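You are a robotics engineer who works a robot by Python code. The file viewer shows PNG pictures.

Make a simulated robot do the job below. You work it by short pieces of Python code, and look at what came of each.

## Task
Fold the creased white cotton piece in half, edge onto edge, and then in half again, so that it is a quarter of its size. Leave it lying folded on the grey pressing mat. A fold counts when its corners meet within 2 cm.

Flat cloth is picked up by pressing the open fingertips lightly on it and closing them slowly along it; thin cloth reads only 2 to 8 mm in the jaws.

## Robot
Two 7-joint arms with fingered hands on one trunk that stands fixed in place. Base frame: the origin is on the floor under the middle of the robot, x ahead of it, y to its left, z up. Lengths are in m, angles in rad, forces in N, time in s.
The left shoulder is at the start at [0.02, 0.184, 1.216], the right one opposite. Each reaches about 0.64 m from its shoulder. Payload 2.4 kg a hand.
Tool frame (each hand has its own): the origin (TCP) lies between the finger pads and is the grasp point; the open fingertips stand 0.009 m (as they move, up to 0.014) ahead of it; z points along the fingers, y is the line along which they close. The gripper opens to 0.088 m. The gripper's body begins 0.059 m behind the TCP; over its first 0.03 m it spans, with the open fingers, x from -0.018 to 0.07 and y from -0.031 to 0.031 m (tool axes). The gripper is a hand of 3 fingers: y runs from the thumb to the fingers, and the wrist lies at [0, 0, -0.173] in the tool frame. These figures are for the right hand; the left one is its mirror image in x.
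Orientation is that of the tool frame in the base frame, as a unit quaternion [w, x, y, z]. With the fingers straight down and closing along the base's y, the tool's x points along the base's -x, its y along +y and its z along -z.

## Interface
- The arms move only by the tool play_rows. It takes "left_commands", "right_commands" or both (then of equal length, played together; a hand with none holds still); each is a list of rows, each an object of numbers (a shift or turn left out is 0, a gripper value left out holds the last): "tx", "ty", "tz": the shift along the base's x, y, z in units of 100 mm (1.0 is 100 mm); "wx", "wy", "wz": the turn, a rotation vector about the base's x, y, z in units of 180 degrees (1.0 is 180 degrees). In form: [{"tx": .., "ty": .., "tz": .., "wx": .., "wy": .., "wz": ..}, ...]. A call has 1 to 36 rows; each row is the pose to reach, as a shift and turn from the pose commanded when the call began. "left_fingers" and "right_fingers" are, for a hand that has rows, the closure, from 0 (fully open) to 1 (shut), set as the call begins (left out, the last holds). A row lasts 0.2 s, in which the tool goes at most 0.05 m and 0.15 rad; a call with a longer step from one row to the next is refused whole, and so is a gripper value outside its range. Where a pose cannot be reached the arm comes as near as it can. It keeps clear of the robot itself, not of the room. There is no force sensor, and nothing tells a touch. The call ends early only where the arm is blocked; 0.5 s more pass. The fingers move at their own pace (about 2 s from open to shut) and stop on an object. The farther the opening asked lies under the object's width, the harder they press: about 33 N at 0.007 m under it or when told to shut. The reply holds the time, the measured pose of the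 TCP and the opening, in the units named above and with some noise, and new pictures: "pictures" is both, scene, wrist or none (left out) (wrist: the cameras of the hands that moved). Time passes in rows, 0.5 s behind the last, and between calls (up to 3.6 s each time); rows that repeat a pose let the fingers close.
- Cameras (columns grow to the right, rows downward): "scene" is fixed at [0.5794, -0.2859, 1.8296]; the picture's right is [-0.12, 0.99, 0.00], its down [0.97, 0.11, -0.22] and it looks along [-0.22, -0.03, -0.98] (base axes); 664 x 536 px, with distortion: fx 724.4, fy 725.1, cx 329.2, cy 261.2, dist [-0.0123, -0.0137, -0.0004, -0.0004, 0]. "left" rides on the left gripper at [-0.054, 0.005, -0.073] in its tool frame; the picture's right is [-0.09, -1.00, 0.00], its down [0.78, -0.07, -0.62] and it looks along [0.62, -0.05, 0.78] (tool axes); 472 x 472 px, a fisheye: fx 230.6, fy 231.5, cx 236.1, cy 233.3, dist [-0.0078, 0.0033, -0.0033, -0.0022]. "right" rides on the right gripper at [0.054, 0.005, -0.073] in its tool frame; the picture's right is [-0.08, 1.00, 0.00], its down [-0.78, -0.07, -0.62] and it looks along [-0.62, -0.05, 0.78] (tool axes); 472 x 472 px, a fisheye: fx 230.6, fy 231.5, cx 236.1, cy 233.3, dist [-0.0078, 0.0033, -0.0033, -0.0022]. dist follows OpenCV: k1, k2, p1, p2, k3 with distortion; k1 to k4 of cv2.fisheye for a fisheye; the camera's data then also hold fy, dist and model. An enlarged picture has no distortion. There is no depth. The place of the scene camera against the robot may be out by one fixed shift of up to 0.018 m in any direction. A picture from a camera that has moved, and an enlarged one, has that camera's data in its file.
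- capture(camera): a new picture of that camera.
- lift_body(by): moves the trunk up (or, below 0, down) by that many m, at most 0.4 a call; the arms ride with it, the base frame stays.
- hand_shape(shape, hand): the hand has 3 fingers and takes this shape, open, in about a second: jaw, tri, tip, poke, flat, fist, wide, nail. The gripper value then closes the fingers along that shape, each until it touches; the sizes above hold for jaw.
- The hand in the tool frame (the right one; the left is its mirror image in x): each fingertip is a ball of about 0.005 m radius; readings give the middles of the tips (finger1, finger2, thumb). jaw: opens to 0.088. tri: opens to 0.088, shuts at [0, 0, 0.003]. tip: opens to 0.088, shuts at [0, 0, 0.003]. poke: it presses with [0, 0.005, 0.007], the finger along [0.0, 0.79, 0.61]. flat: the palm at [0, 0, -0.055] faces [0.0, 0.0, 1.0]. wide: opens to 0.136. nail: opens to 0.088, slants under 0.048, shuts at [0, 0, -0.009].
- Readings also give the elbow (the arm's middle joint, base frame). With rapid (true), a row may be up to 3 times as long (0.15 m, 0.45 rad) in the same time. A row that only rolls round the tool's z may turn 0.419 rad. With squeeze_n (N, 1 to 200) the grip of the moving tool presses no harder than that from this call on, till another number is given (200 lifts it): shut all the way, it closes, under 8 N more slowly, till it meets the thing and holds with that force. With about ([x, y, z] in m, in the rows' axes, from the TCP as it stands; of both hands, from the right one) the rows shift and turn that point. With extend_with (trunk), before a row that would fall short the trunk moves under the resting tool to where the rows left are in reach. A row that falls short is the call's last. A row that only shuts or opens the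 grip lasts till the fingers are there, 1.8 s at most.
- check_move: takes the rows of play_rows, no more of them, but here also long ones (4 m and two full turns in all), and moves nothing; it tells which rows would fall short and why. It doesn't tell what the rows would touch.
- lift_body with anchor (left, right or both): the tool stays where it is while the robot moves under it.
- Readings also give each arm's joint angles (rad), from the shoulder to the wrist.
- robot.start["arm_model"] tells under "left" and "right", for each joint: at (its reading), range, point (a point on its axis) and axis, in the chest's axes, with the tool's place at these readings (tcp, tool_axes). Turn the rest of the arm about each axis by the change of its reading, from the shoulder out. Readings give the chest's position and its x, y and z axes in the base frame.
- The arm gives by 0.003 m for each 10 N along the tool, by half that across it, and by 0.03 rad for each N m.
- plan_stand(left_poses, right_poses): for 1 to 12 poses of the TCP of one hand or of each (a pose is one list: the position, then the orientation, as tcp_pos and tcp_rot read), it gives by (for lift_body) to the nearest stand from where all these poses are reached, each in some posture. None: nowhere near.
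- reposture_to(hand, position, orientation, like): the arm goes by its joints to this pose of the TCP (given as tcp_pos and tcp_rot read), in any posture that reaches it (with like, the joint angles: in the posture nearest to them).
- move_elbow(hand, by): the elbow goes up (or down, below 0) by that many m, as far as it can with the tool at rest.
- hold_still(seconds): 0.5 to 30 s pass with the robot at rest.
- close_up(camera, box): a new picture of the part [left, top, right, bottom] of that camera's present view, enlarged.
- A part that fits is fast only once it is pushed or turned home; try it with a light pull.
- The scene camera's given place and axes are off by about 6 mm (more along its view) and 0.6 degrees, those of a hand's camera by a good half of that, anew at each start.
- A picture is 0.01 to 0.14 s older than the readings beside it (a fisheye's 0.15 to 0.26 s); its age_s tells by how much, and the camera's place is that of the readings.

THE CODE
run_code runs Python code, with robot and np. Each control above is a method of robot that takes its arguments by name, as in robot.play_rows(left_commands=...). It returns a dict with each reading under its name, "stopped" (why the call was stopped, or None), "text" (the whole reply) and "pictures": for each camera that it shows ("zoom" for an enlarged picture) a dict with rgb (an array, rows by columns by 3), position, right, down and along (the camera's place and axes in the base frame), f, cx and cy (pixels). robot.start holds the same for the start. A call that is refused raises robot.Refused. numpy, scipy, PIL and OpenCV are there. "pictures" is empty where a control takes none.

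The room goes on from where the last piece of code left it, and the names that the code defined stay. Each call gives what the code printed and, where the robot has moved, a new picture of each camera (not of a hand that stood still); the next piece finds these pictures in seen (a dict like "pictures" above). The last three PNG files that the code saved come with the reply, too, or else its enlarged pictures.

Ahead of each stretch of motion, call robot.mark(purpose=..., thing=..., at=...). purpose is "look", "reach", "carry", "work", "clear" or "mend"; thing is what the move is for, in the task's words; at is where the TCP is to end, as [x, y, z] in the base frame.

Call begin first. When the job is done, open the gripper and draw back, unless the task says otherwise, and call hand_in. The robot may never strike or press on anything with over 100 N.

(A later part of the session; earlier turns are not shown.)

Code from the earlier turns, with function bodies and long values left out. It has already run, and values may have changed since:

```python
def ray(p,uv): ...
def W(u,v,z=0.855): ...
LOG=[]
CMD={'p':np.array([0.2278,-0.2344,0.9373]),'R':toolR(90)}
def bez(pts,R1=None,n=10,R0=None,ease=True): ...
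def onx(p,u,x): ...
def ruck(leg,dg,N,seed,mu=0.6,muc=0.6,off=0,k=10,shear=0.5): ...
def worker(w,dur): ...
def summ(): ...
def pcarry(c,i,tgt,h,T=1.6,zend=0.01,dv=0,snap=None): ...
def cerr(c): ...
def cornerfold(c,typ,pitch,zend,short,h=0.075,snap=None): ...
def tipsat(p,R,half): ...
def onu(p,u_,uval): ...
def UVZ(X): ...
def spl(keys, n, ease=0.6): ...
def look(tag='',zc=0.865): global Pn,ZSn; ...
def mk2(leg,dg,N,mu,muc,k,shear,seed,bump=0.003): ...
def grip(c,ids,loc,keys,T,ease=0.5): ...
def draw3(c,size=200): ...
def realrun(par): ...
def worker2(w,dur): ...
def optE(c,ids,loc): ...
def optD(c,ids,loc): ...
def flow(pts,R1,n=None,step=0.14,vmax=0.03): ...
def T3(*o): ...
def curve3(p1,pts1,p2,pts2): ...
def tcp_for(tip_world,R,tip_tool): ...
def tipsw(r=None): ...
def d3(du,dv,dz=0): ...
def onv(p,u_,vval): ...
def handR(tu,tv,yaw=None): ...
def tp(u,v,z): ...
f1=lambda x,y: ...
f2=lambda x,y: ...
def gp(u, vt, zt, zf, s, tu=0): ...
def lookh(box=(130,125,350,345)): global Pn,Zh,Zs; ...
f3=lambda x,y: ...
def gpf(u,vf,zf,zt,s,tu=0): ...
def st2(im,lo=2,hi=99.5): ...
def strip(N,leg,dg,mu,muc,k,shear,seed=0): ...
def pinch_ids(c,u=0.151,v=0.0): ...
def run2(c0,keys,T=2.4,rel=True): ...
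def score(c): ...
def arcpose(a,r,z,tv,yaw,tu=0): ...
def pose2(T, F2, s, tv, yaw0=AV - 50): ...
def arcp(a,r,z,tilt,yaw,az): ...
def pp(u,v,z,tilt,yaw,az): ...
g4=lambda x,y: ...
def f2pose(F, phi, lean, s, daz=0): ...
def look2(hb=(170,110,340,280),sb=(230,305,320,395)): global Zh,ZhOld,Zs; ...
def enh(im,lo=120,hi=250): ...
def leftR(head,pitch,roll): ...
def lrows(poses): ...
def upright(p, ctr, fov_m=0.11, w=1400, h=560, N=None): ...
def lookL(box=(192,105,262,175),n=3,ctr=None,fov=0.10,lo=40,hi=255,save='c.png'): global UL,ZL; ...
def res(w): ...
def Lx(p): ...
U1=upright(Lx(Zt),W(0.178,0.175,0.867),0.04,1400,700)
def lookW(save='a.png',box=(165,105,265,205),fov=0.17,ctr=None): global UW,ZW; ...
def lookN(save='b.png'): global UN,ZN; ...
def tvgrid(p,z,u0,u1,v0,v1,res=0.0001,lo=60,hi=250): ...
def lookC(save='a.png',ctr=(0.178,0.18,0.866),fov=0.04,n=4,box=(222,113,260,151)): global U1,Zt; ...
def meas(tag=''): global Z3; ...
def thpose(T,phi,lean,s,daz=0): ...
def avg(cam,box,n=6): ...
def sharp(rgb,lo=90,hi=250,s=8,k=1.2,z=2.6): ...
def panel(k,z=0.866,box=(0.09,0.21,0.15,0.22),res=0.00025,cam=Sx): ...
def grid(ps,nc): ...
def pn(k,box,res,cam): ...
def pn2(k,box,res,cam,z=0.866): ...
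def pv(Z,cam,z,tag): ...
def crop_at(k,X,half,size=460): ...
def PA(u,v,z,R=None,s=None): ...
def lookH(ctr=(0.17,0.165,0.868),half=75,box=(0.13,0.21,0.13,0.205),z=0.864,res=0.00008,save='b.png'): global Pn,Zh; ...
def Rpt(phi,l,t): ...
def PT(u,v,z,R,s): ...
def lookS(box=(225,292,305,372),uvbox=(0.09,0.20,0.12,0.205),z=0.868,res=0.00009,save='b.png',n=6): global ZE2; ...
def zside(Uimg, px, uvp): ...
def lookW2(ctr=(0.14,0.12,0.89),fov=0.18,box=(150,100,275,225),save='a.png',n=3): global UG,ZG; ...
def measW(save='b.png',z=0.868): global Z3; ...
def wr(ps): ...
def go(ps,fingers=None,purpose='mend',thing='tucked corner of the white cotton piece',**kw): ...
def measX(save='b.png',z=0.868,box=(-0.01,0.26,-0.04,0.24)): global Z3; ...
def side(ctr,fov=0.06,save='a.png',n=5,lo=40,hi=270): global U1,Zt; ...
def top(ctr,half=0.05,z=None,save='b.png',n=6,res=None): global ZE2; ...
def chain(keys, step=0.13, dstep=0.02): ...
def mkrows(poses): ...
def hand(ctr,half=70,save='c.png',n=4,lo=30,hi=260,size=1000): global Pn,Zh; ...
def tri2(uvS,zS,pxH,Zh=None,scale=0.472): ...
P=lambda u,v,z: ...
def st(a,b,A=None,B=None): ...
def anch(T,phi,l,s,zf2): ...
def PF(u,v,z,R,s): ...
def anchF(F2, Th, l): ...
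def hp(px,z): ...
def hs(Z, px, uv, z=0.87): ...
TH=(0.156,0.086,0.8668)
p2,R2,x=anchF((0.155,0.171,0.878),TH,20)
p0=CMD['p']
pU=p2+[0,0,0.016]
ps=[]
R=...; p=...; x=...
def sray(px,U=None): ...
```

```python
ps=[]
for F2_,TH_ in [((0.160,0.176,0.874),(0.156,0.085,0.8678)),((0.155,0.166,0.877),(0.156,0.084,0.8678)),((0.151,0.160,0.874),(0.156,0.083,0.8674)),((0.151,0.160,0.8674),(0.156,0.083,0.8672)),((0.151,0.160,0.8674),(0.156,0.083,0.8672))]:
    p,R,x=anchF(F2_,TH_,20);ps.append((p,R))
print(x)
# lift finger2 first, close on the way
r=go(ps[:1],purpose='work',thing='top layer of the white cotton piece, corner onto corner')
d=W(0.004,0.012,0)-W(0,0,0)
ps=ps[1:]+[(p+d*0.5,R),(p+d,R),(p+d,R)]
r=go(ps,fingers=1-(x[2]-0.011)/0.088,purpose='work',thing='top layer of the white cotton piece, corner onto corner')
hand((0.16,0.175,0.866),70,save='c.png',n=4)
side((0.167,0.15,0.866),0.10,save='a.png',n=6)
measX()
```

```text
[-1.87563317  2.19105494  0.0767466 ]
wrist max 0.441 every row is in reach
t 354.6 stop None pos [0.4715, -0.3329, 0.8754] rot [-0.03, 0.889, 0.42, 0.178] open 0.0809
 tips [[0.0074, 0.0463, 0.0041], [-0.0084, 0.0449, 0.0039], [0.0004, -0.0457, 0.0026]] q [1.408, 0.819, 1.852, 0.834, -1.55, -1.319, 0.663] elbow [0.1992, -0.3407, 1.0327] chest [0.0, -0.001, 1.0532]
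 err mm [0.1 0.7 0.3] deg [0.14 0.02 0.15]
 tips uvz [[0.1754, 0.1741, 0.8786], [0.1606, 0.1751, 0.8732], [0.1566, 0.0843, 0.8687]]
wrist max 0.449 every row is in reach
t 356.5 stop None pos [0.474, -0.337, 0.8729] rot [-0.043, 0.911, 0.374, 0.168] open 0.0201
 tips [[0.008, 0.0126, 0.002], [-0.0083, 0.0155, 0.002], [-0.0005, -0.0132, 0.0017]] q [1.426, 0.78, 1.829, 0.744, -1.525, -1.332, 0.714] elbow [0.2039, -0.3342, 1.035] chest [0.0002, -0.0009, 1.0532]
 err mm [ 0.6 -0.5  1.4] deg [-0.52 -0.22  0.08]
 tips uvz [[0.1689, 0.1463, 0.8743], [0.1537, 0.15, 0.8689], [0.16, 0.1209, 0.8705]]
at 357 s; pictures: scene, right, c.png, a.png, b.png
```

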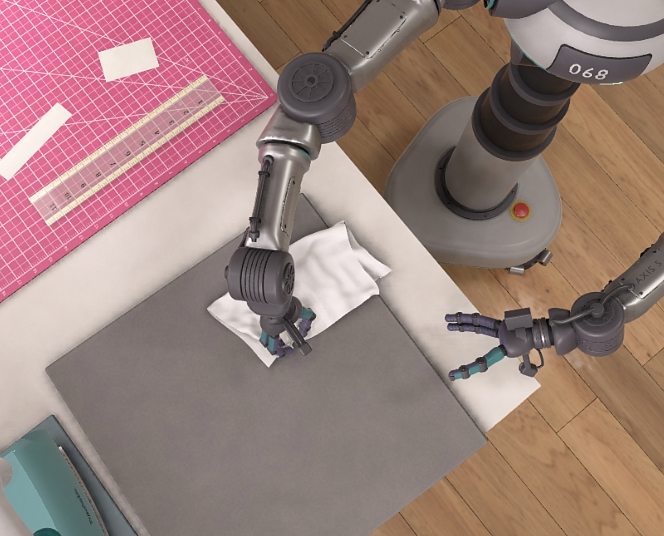

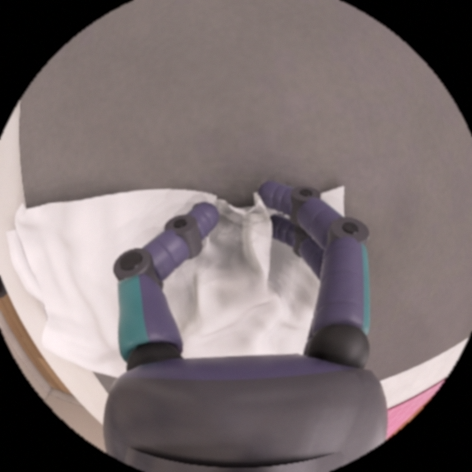

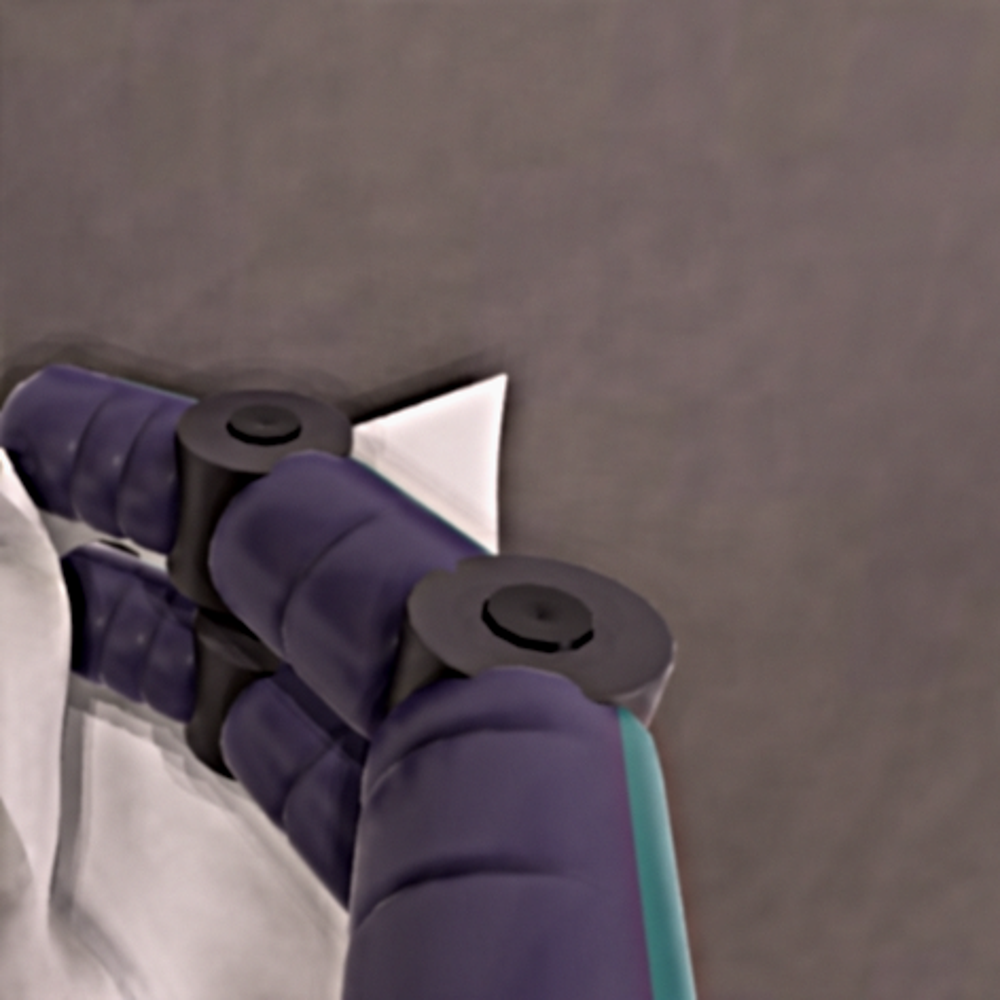

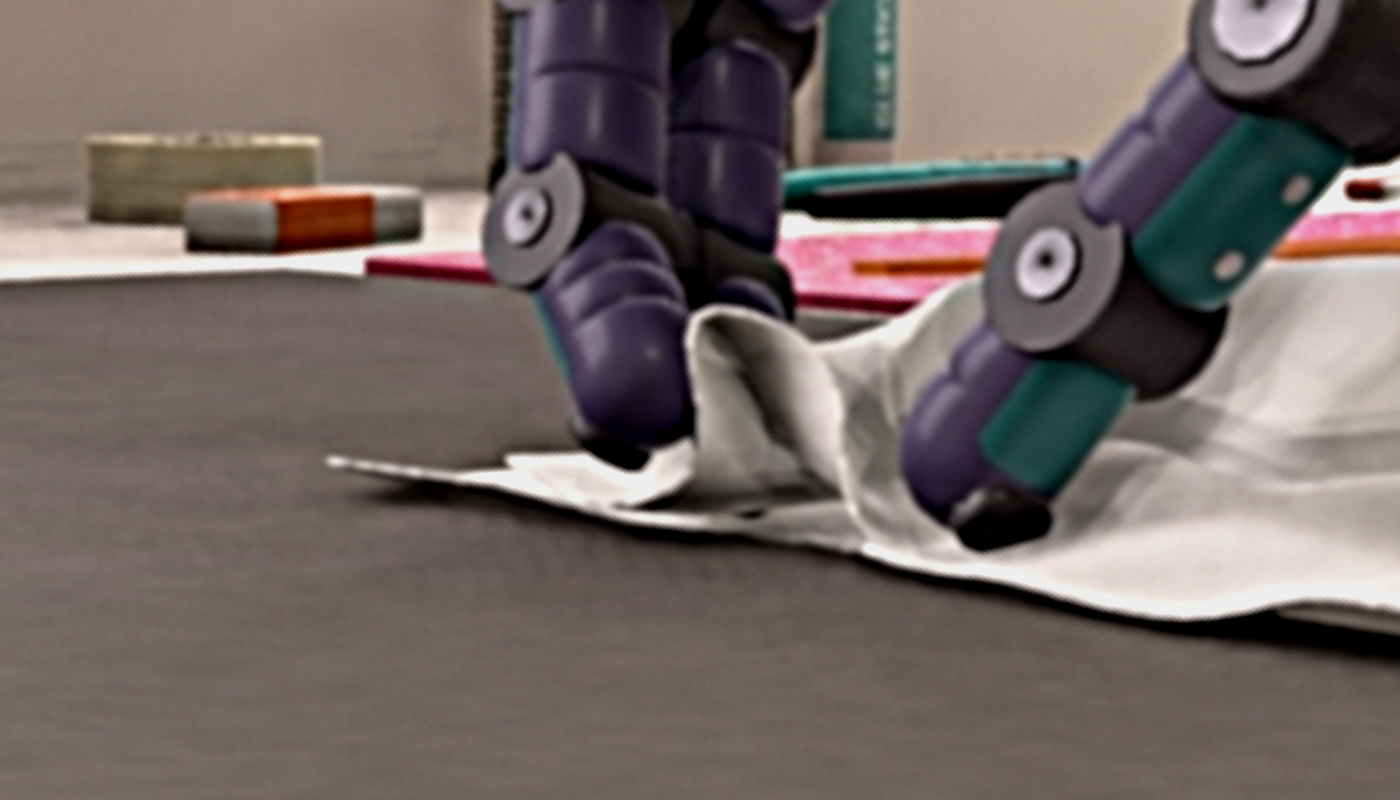

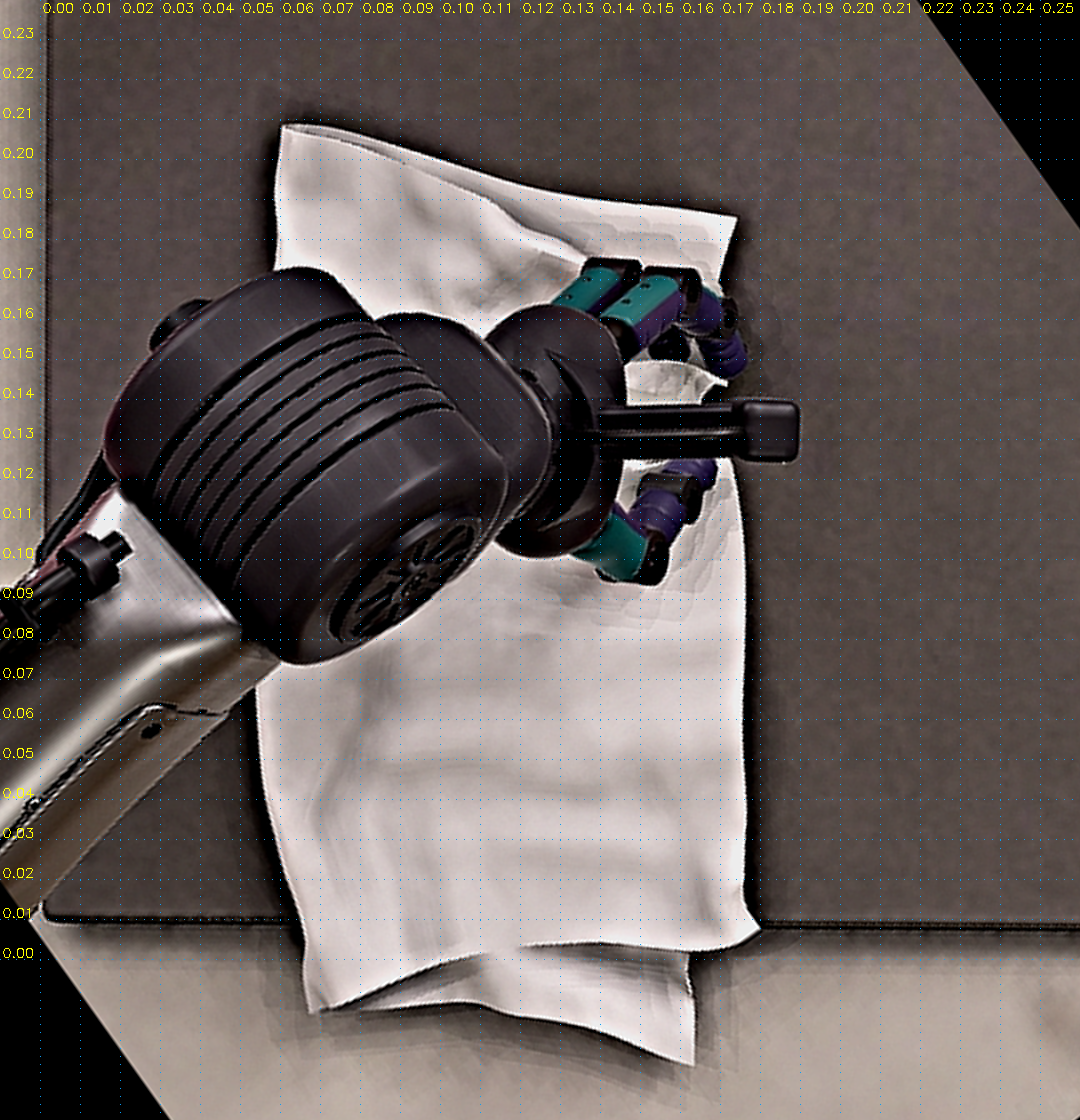

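```python
print(1-(x[2]-0.011)/0.088);print(LOG[-1]['text'][:1500])
hand((0.155,0.14,0.87),110,save='c.png',n=4)
side((0.16,0.16,0.862),0.06,save='a.png',n=8)
```

```text
0.2528795907306638
time_s: 356.5
left_tcp_pos: [0.4672, -0.1345, 0.92]
left_tcp_rot: [-0.159, -0.397, 0.699, -0.573]
left_opening: 0.0858
left_shape: jaw
left_fingertips: [[-0.0075, 0.0484, 0.0032], [0.0084, 0.0493, 0.003], [0.0007, -0.05, 0.0016]]
left_joint angles: [1.274, 0.016, 1.805, 0.817, 2.297, 0.599, -0.405]
left_elbow: [0.2532, 0.1648, 0.9887]
right_tcp_pos: [0.474, -0.337, 0.8729]
right_tcp_rot: [-0.043, 0.911, 0.374, 0.168]
right_opening: 0.0201
right_shape: jaw
right_fingertips: [[0.008, 0.0126, 0.002], [-0.0083, 0.0155, 0.002], [-0.0005, -0.0132, 0.0017]]
right_joint angles: [1.426, 0.78, 1.829, 0.744, -1.525, -1.332, 0.714]
right_elbow: [0.2039, -0.3342, 1.035]
right joints allow a turn about the tool's z of: [2.269, -3.665]
trunk travel left (down, up): [-0.267, 0.563]
chest position: [0.0002, -0.0009, 1.0532]
chest axes: [[1.0, 0.0, -0.0002], [0.0, 1.0, 0.0001], [0.0002, -0.0001, 1.0]]
at 357 s; pictures: c.png, a.png
```

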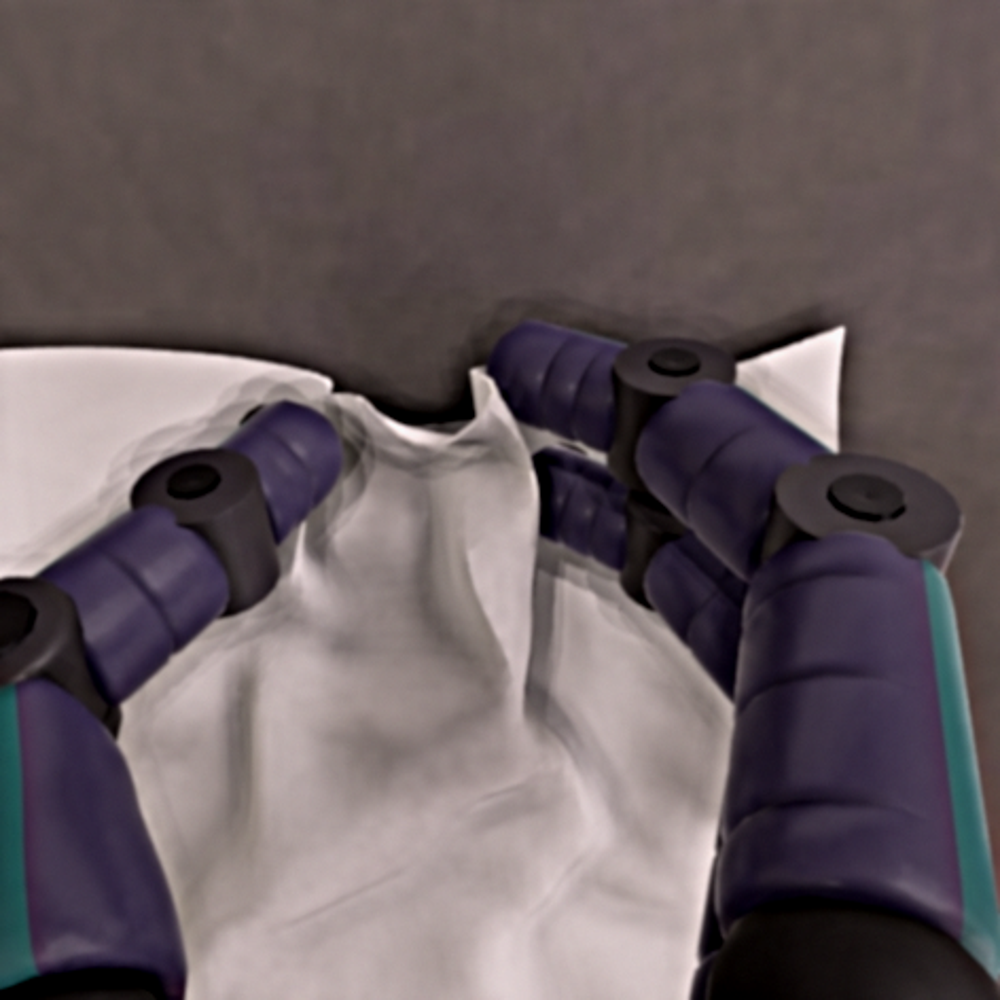

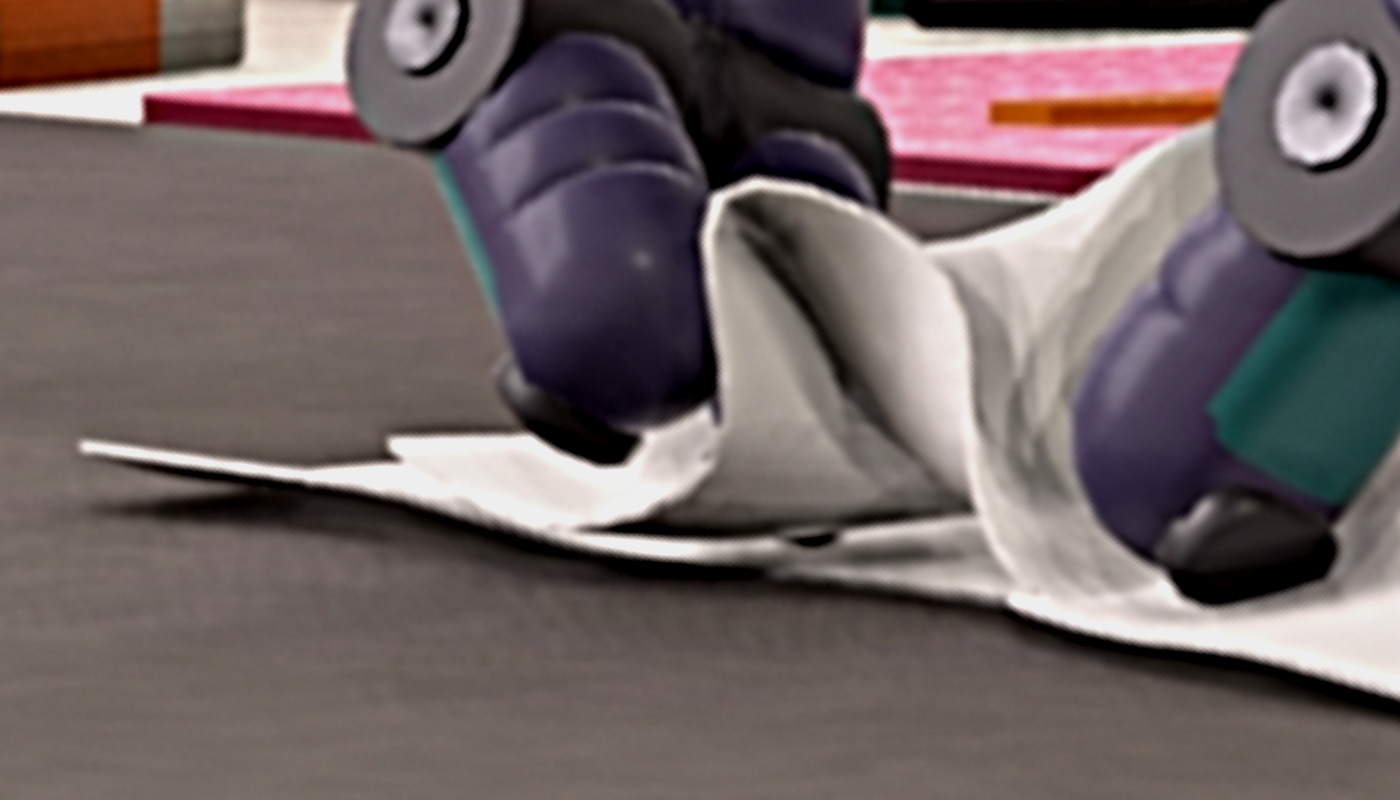

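```python
for name,px in [('C',(80,443)),('D',(388,440))]:
    o,d=sray(px)
    print(name,[ (o+d*(u-o[0])/d[0]).round(4).tolist() for u in (0.172,0.168,0.163,0.159,0.155)])
side((0.163,0.172,0.858),0.03,save='a.png',n=10,lo=100,hi=290)
top((0.155,0.17,0.868),0.03,save='b.png',n=8)
hand((0.163,0.17,0.865),45,save='c.png',n=6)
```

```text
C [[0.172, 0.189, 0.8582], [0.168, 0.1947, 0.8573], [0.163, 0.2018, 0.8561], [0.159, 0.2075, 0.8552], [0.155, 0.2132, 0.8542]]
D [[0.172, 0.1663, 0.8607], [0.168, 0.1715, 0.8598], [0.163, 0.1781, 0.8587], [0.159, 0.1833, 0.8578], [0.155, 0.1885, 0.8569]]
at 357 s; pictures: a.png, b.png, c.png
```

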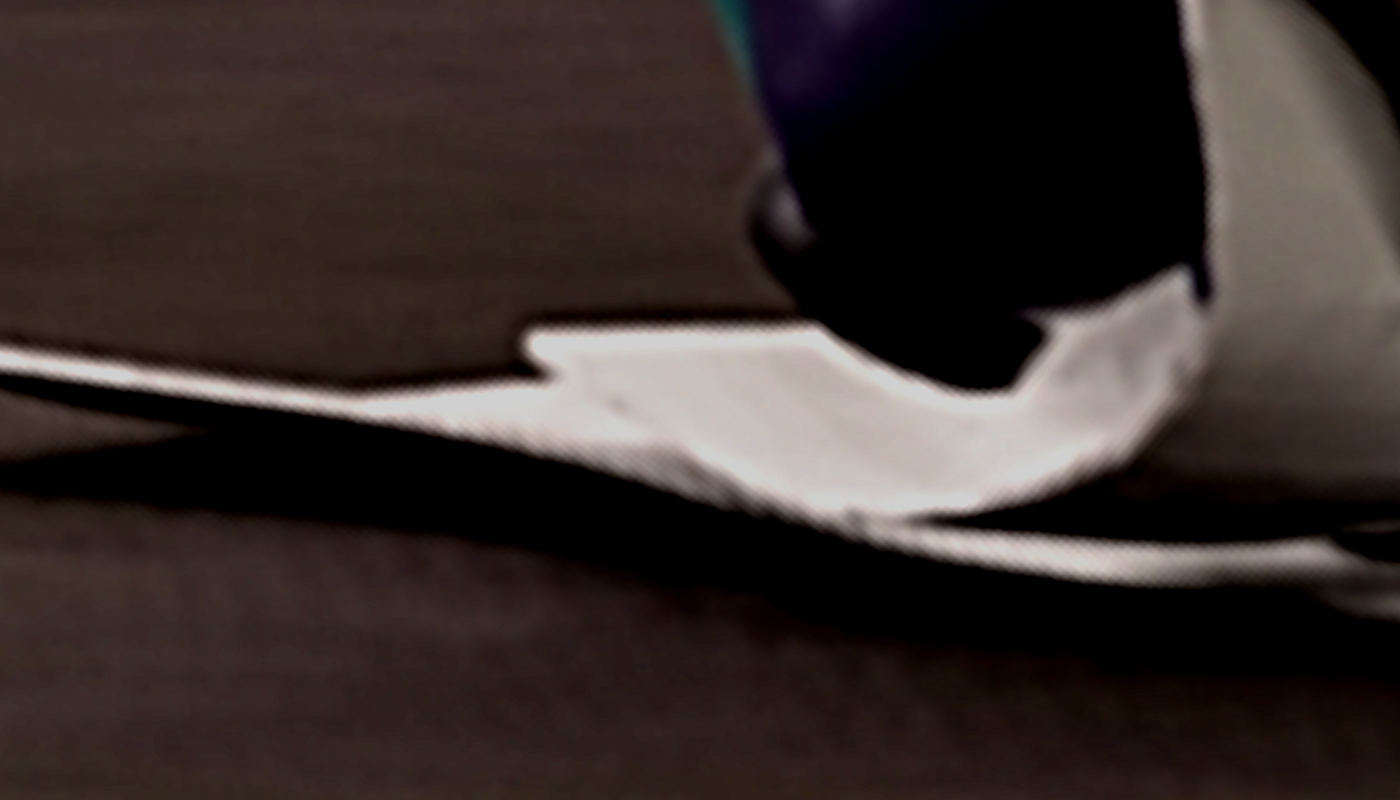

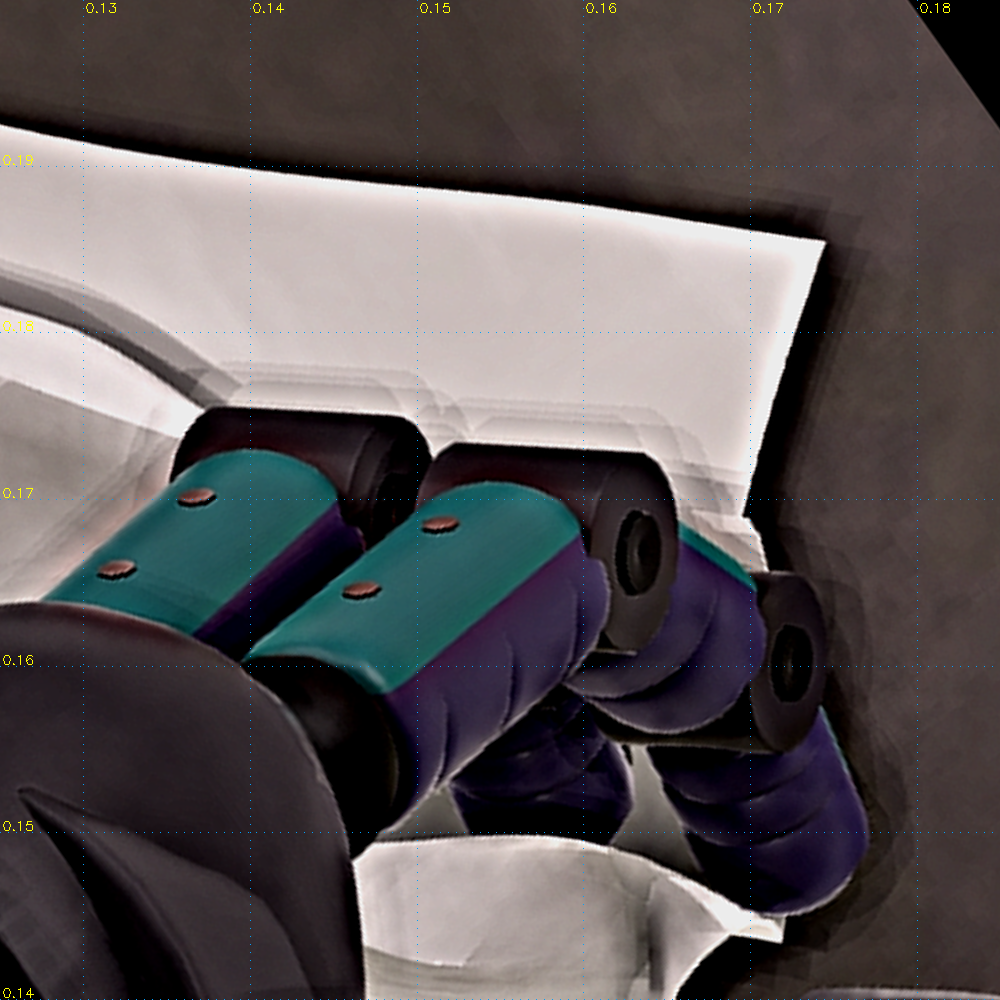

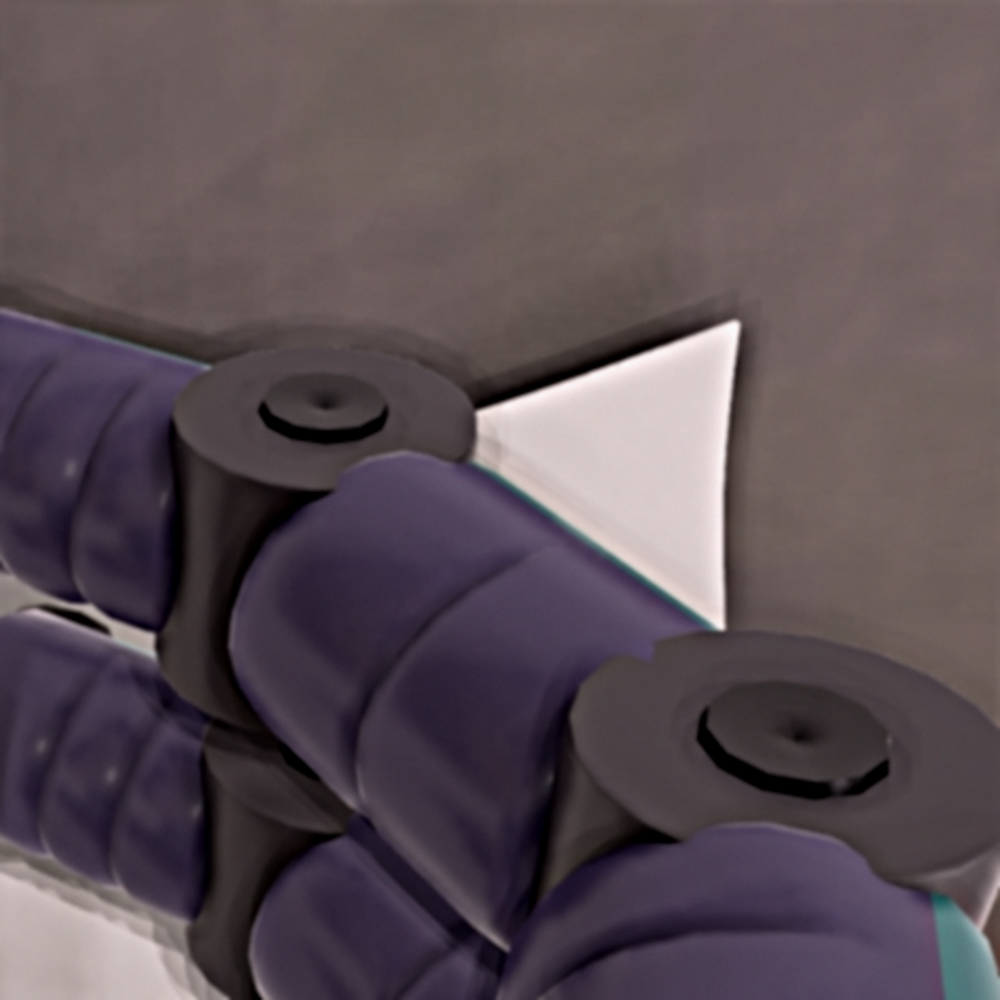

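```python
ps=[]
for v in (0.159,0.167,0.171,0.171):
    p,R,x=anchF((0.155,v,0.8672),(0.160,0.120,0.868),20);ps.append((p,R))
print(x)
r=go(ps,fingers=1-(x[2]-0.011)/0.088,purpose='mend',thing='pleat in the top layer of the white cotton piece',squeeze_n=5)
side((0.167,0.15,0.866),0.10,save='a.png',n=6)
hand((0.16,0.16,0.866),100,save='c.png',n=4)
measX()
```

```text
[-2.8363628   2.18966504  0.05062252]
wrist max 0.461 every row is in reach
t 357.9 stop None pos [0.4824, -0.3452, 0.8735] rot [-0.047, 0.908, 0.38, 0.17] open 0.0427
 tips [[0.0081, 0.0251, 0.0042], [-0.0077, 0.0271, 0.0035], [0.0002, -0.0282, 0.0022]] q [1.461, 0.661, 1.834, 0.466, -1.506, -1.356, 0.539] elbow [0.2219, -0.3126, 1.0404] chest [0.0002, -0.0008, 1.0532]
 err mm [1.  0.1 1.7] deg [-0.11 -0.35 -0.06]
 tips uvz [[0.1713, 0.1704, 0.8735], [0.1563, 0.1734, 0.8688], [0.1606, 0.1177, 0.8703]]
at 358 s; pictures: scene, right, a.png, c.png, b.png
```

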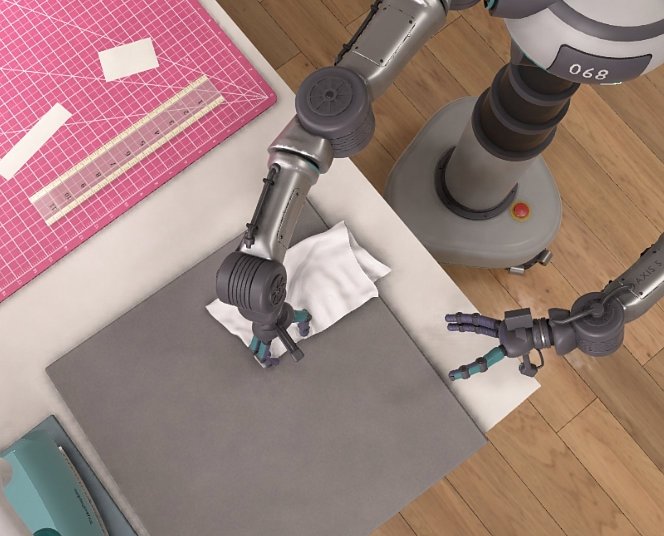

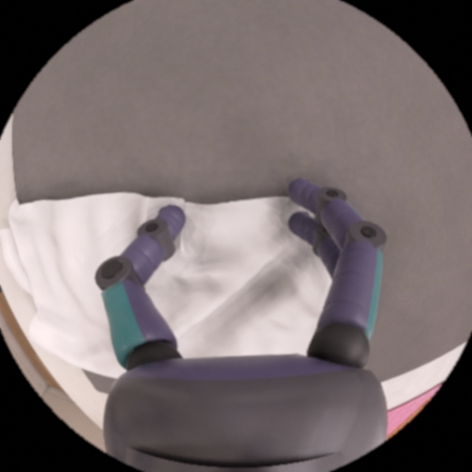

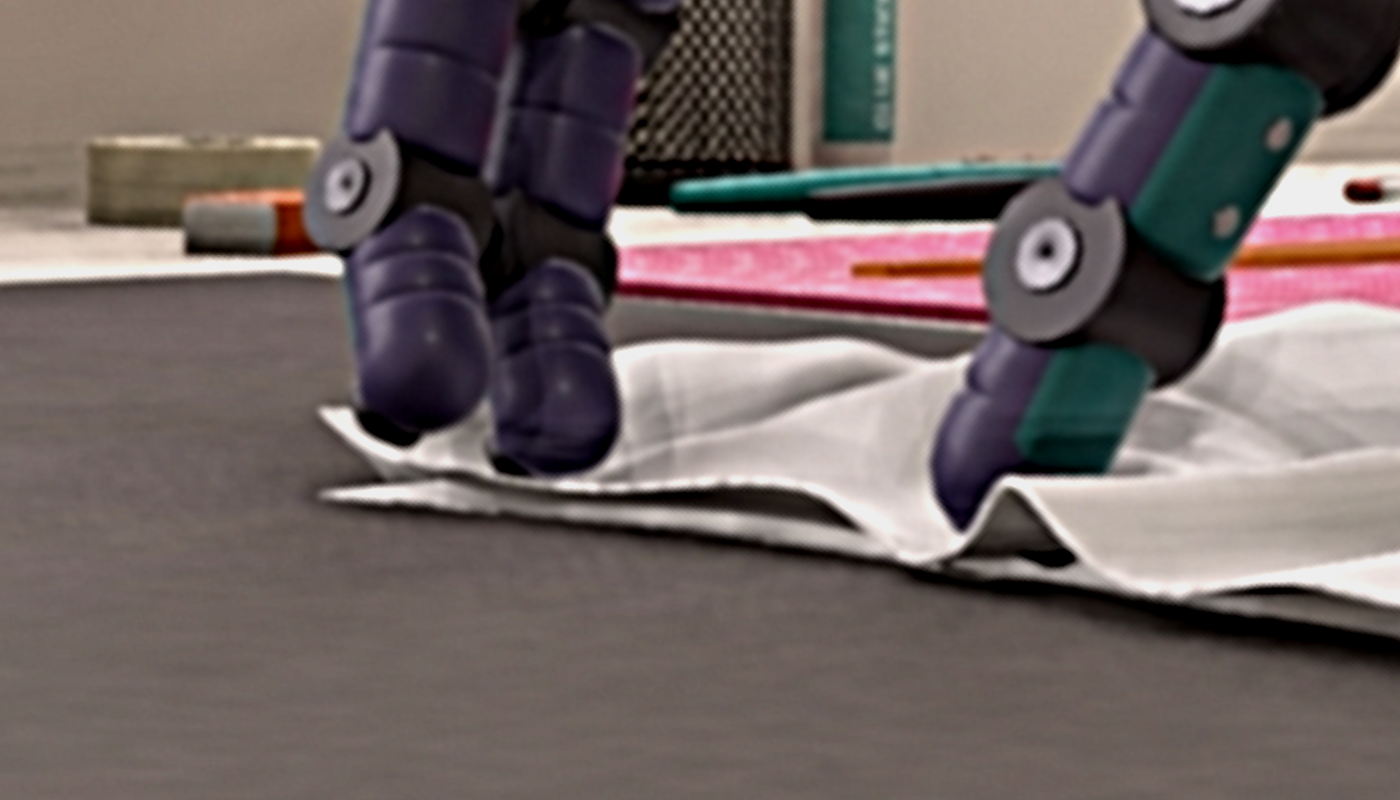

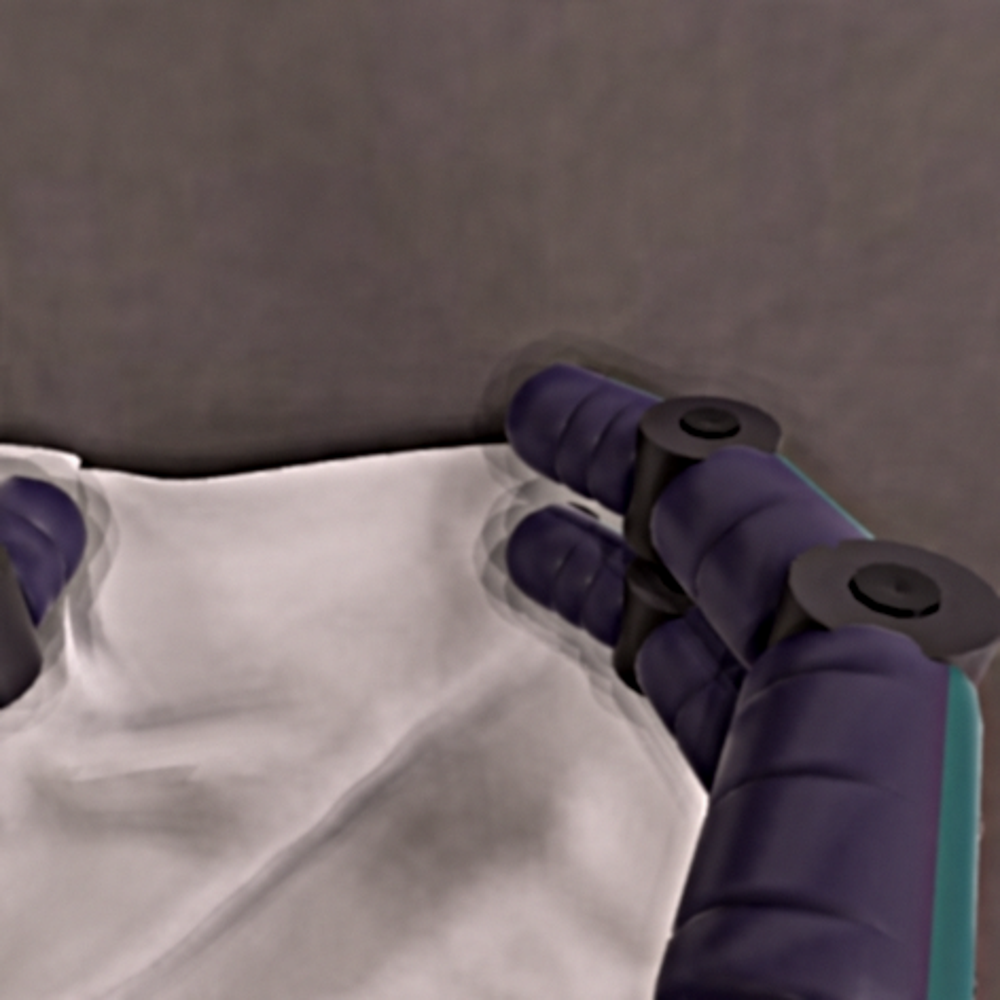

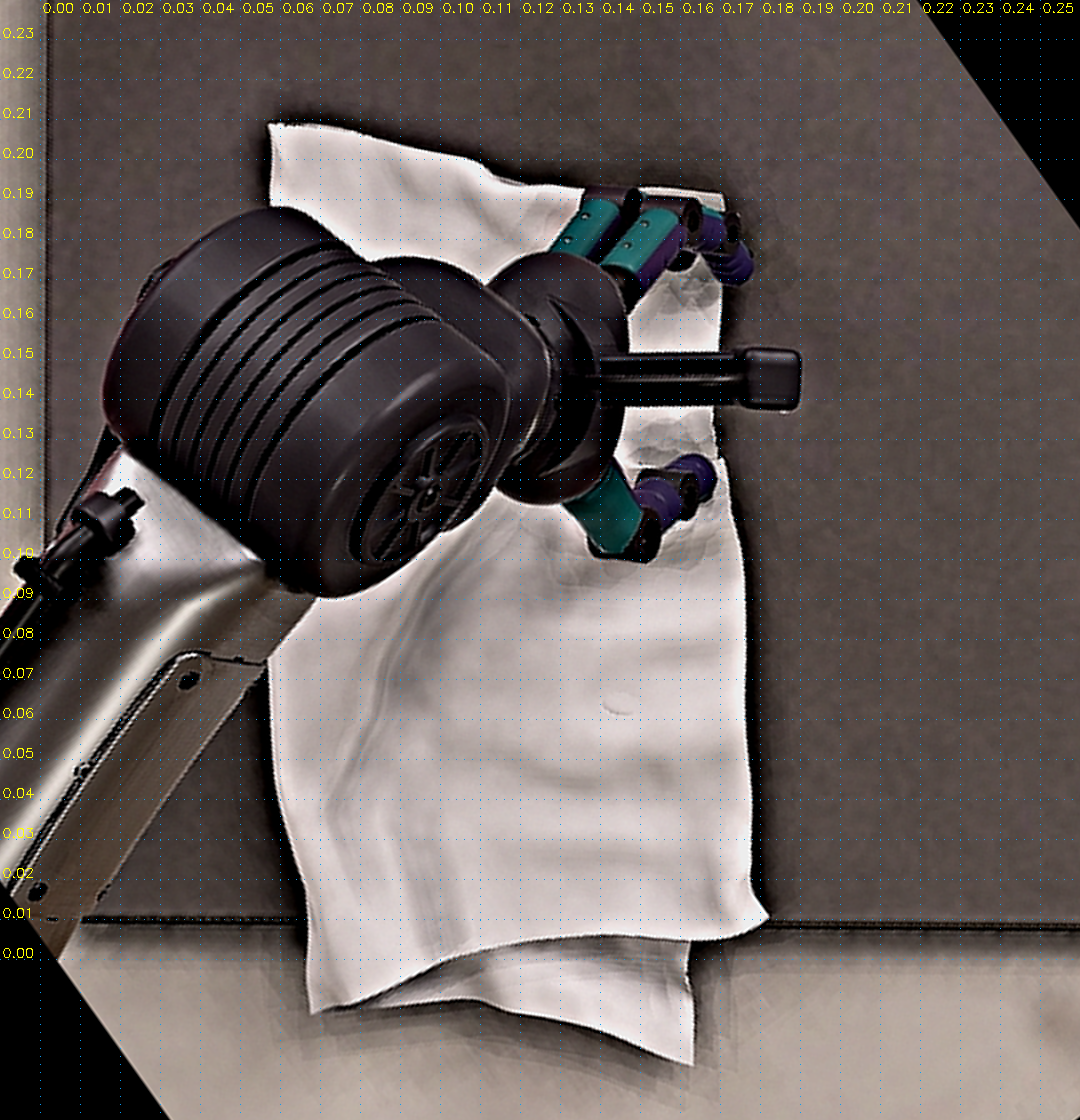

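```python
F2=(0.155,0.171,0.8664)
ps=[]
for TH_ in [(0.160,0.120,0.876),(0.160,0.120,0.882)]:
    p,R,x=anchF(F2,TH_,22);ps.append((p,R))
r=go(ps,purpose='mend',thing='pleat in the top layer of the white cotton piece')
ps=[]
for TH_ in [(0.1595,0.111,0.884),(0.159,0.102,0.883),(0.158,0.097,0.876),(0.158,0.097,0.8678),(0.158,0.097,0.8675)]:
    p,R,x=anchF(F2,TH_,22);ps.append((p,R))
print(x)
r=go(ps,fingers=1-(x[2]-0.011)/0.088,purpose='mend',thing='pleat in the top layer of the white cotton piece')
side((0.167,0.14,0.866),0.12,save='a.png',n=6)
hand((0.16,0.13,0.866),130,save='c.png',n=4)
measX()
```

```text
wrist max 0.502 right hand would fall short: row 1, 2 (row 1: the arm is stretched; short by 0.004 m and 0.14 rad; no clear posture reaches the last pose from here; it does with the tool turned by [-0.017, -0.471, -0
right hand would fall short: row 1, 2 (row 1: the arm is stretched; short by 0.004 m and 0.14 rad; no clear posture reaches the last pose from here; it does with the tool turned by [-0.017, -0.471, -0.227] rad about the base axes; with extend_with the robot looks for a place from which the rows are in reach)
right fingertips at the last pose, as now bent (base frame): [[0.506, -0.356, 0.872], [0.496, -0.368, 0.867], [0.463, -0.326, 0.884]]
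[-3.42649777  1.47532792  0.07363566]
wrist max 0.498 right hand would fall short: row 1, 2 (row 1: the arm is stretched; short by 0.007 m and 0.262 rad; another posture of the arm reaches the last pose; with extend_with the robot looks for a place from 
right hand would fall short: row 1, 2 (row 1: the arm is stretched; short by 0.007 m and 0.262 rad; another posture of the arm reaches the last pose; with extend_with the robot looks for a place from which the rows are in reach)
right fingertips at the last pose, as now bent (base frame): [[0.497, -0.348, 0.872], [0.489, -0.361, 0.867], [0.454, -0.317, 0.869]]
at 358 s; pictures: scene, a.png, c.png, b.png
```

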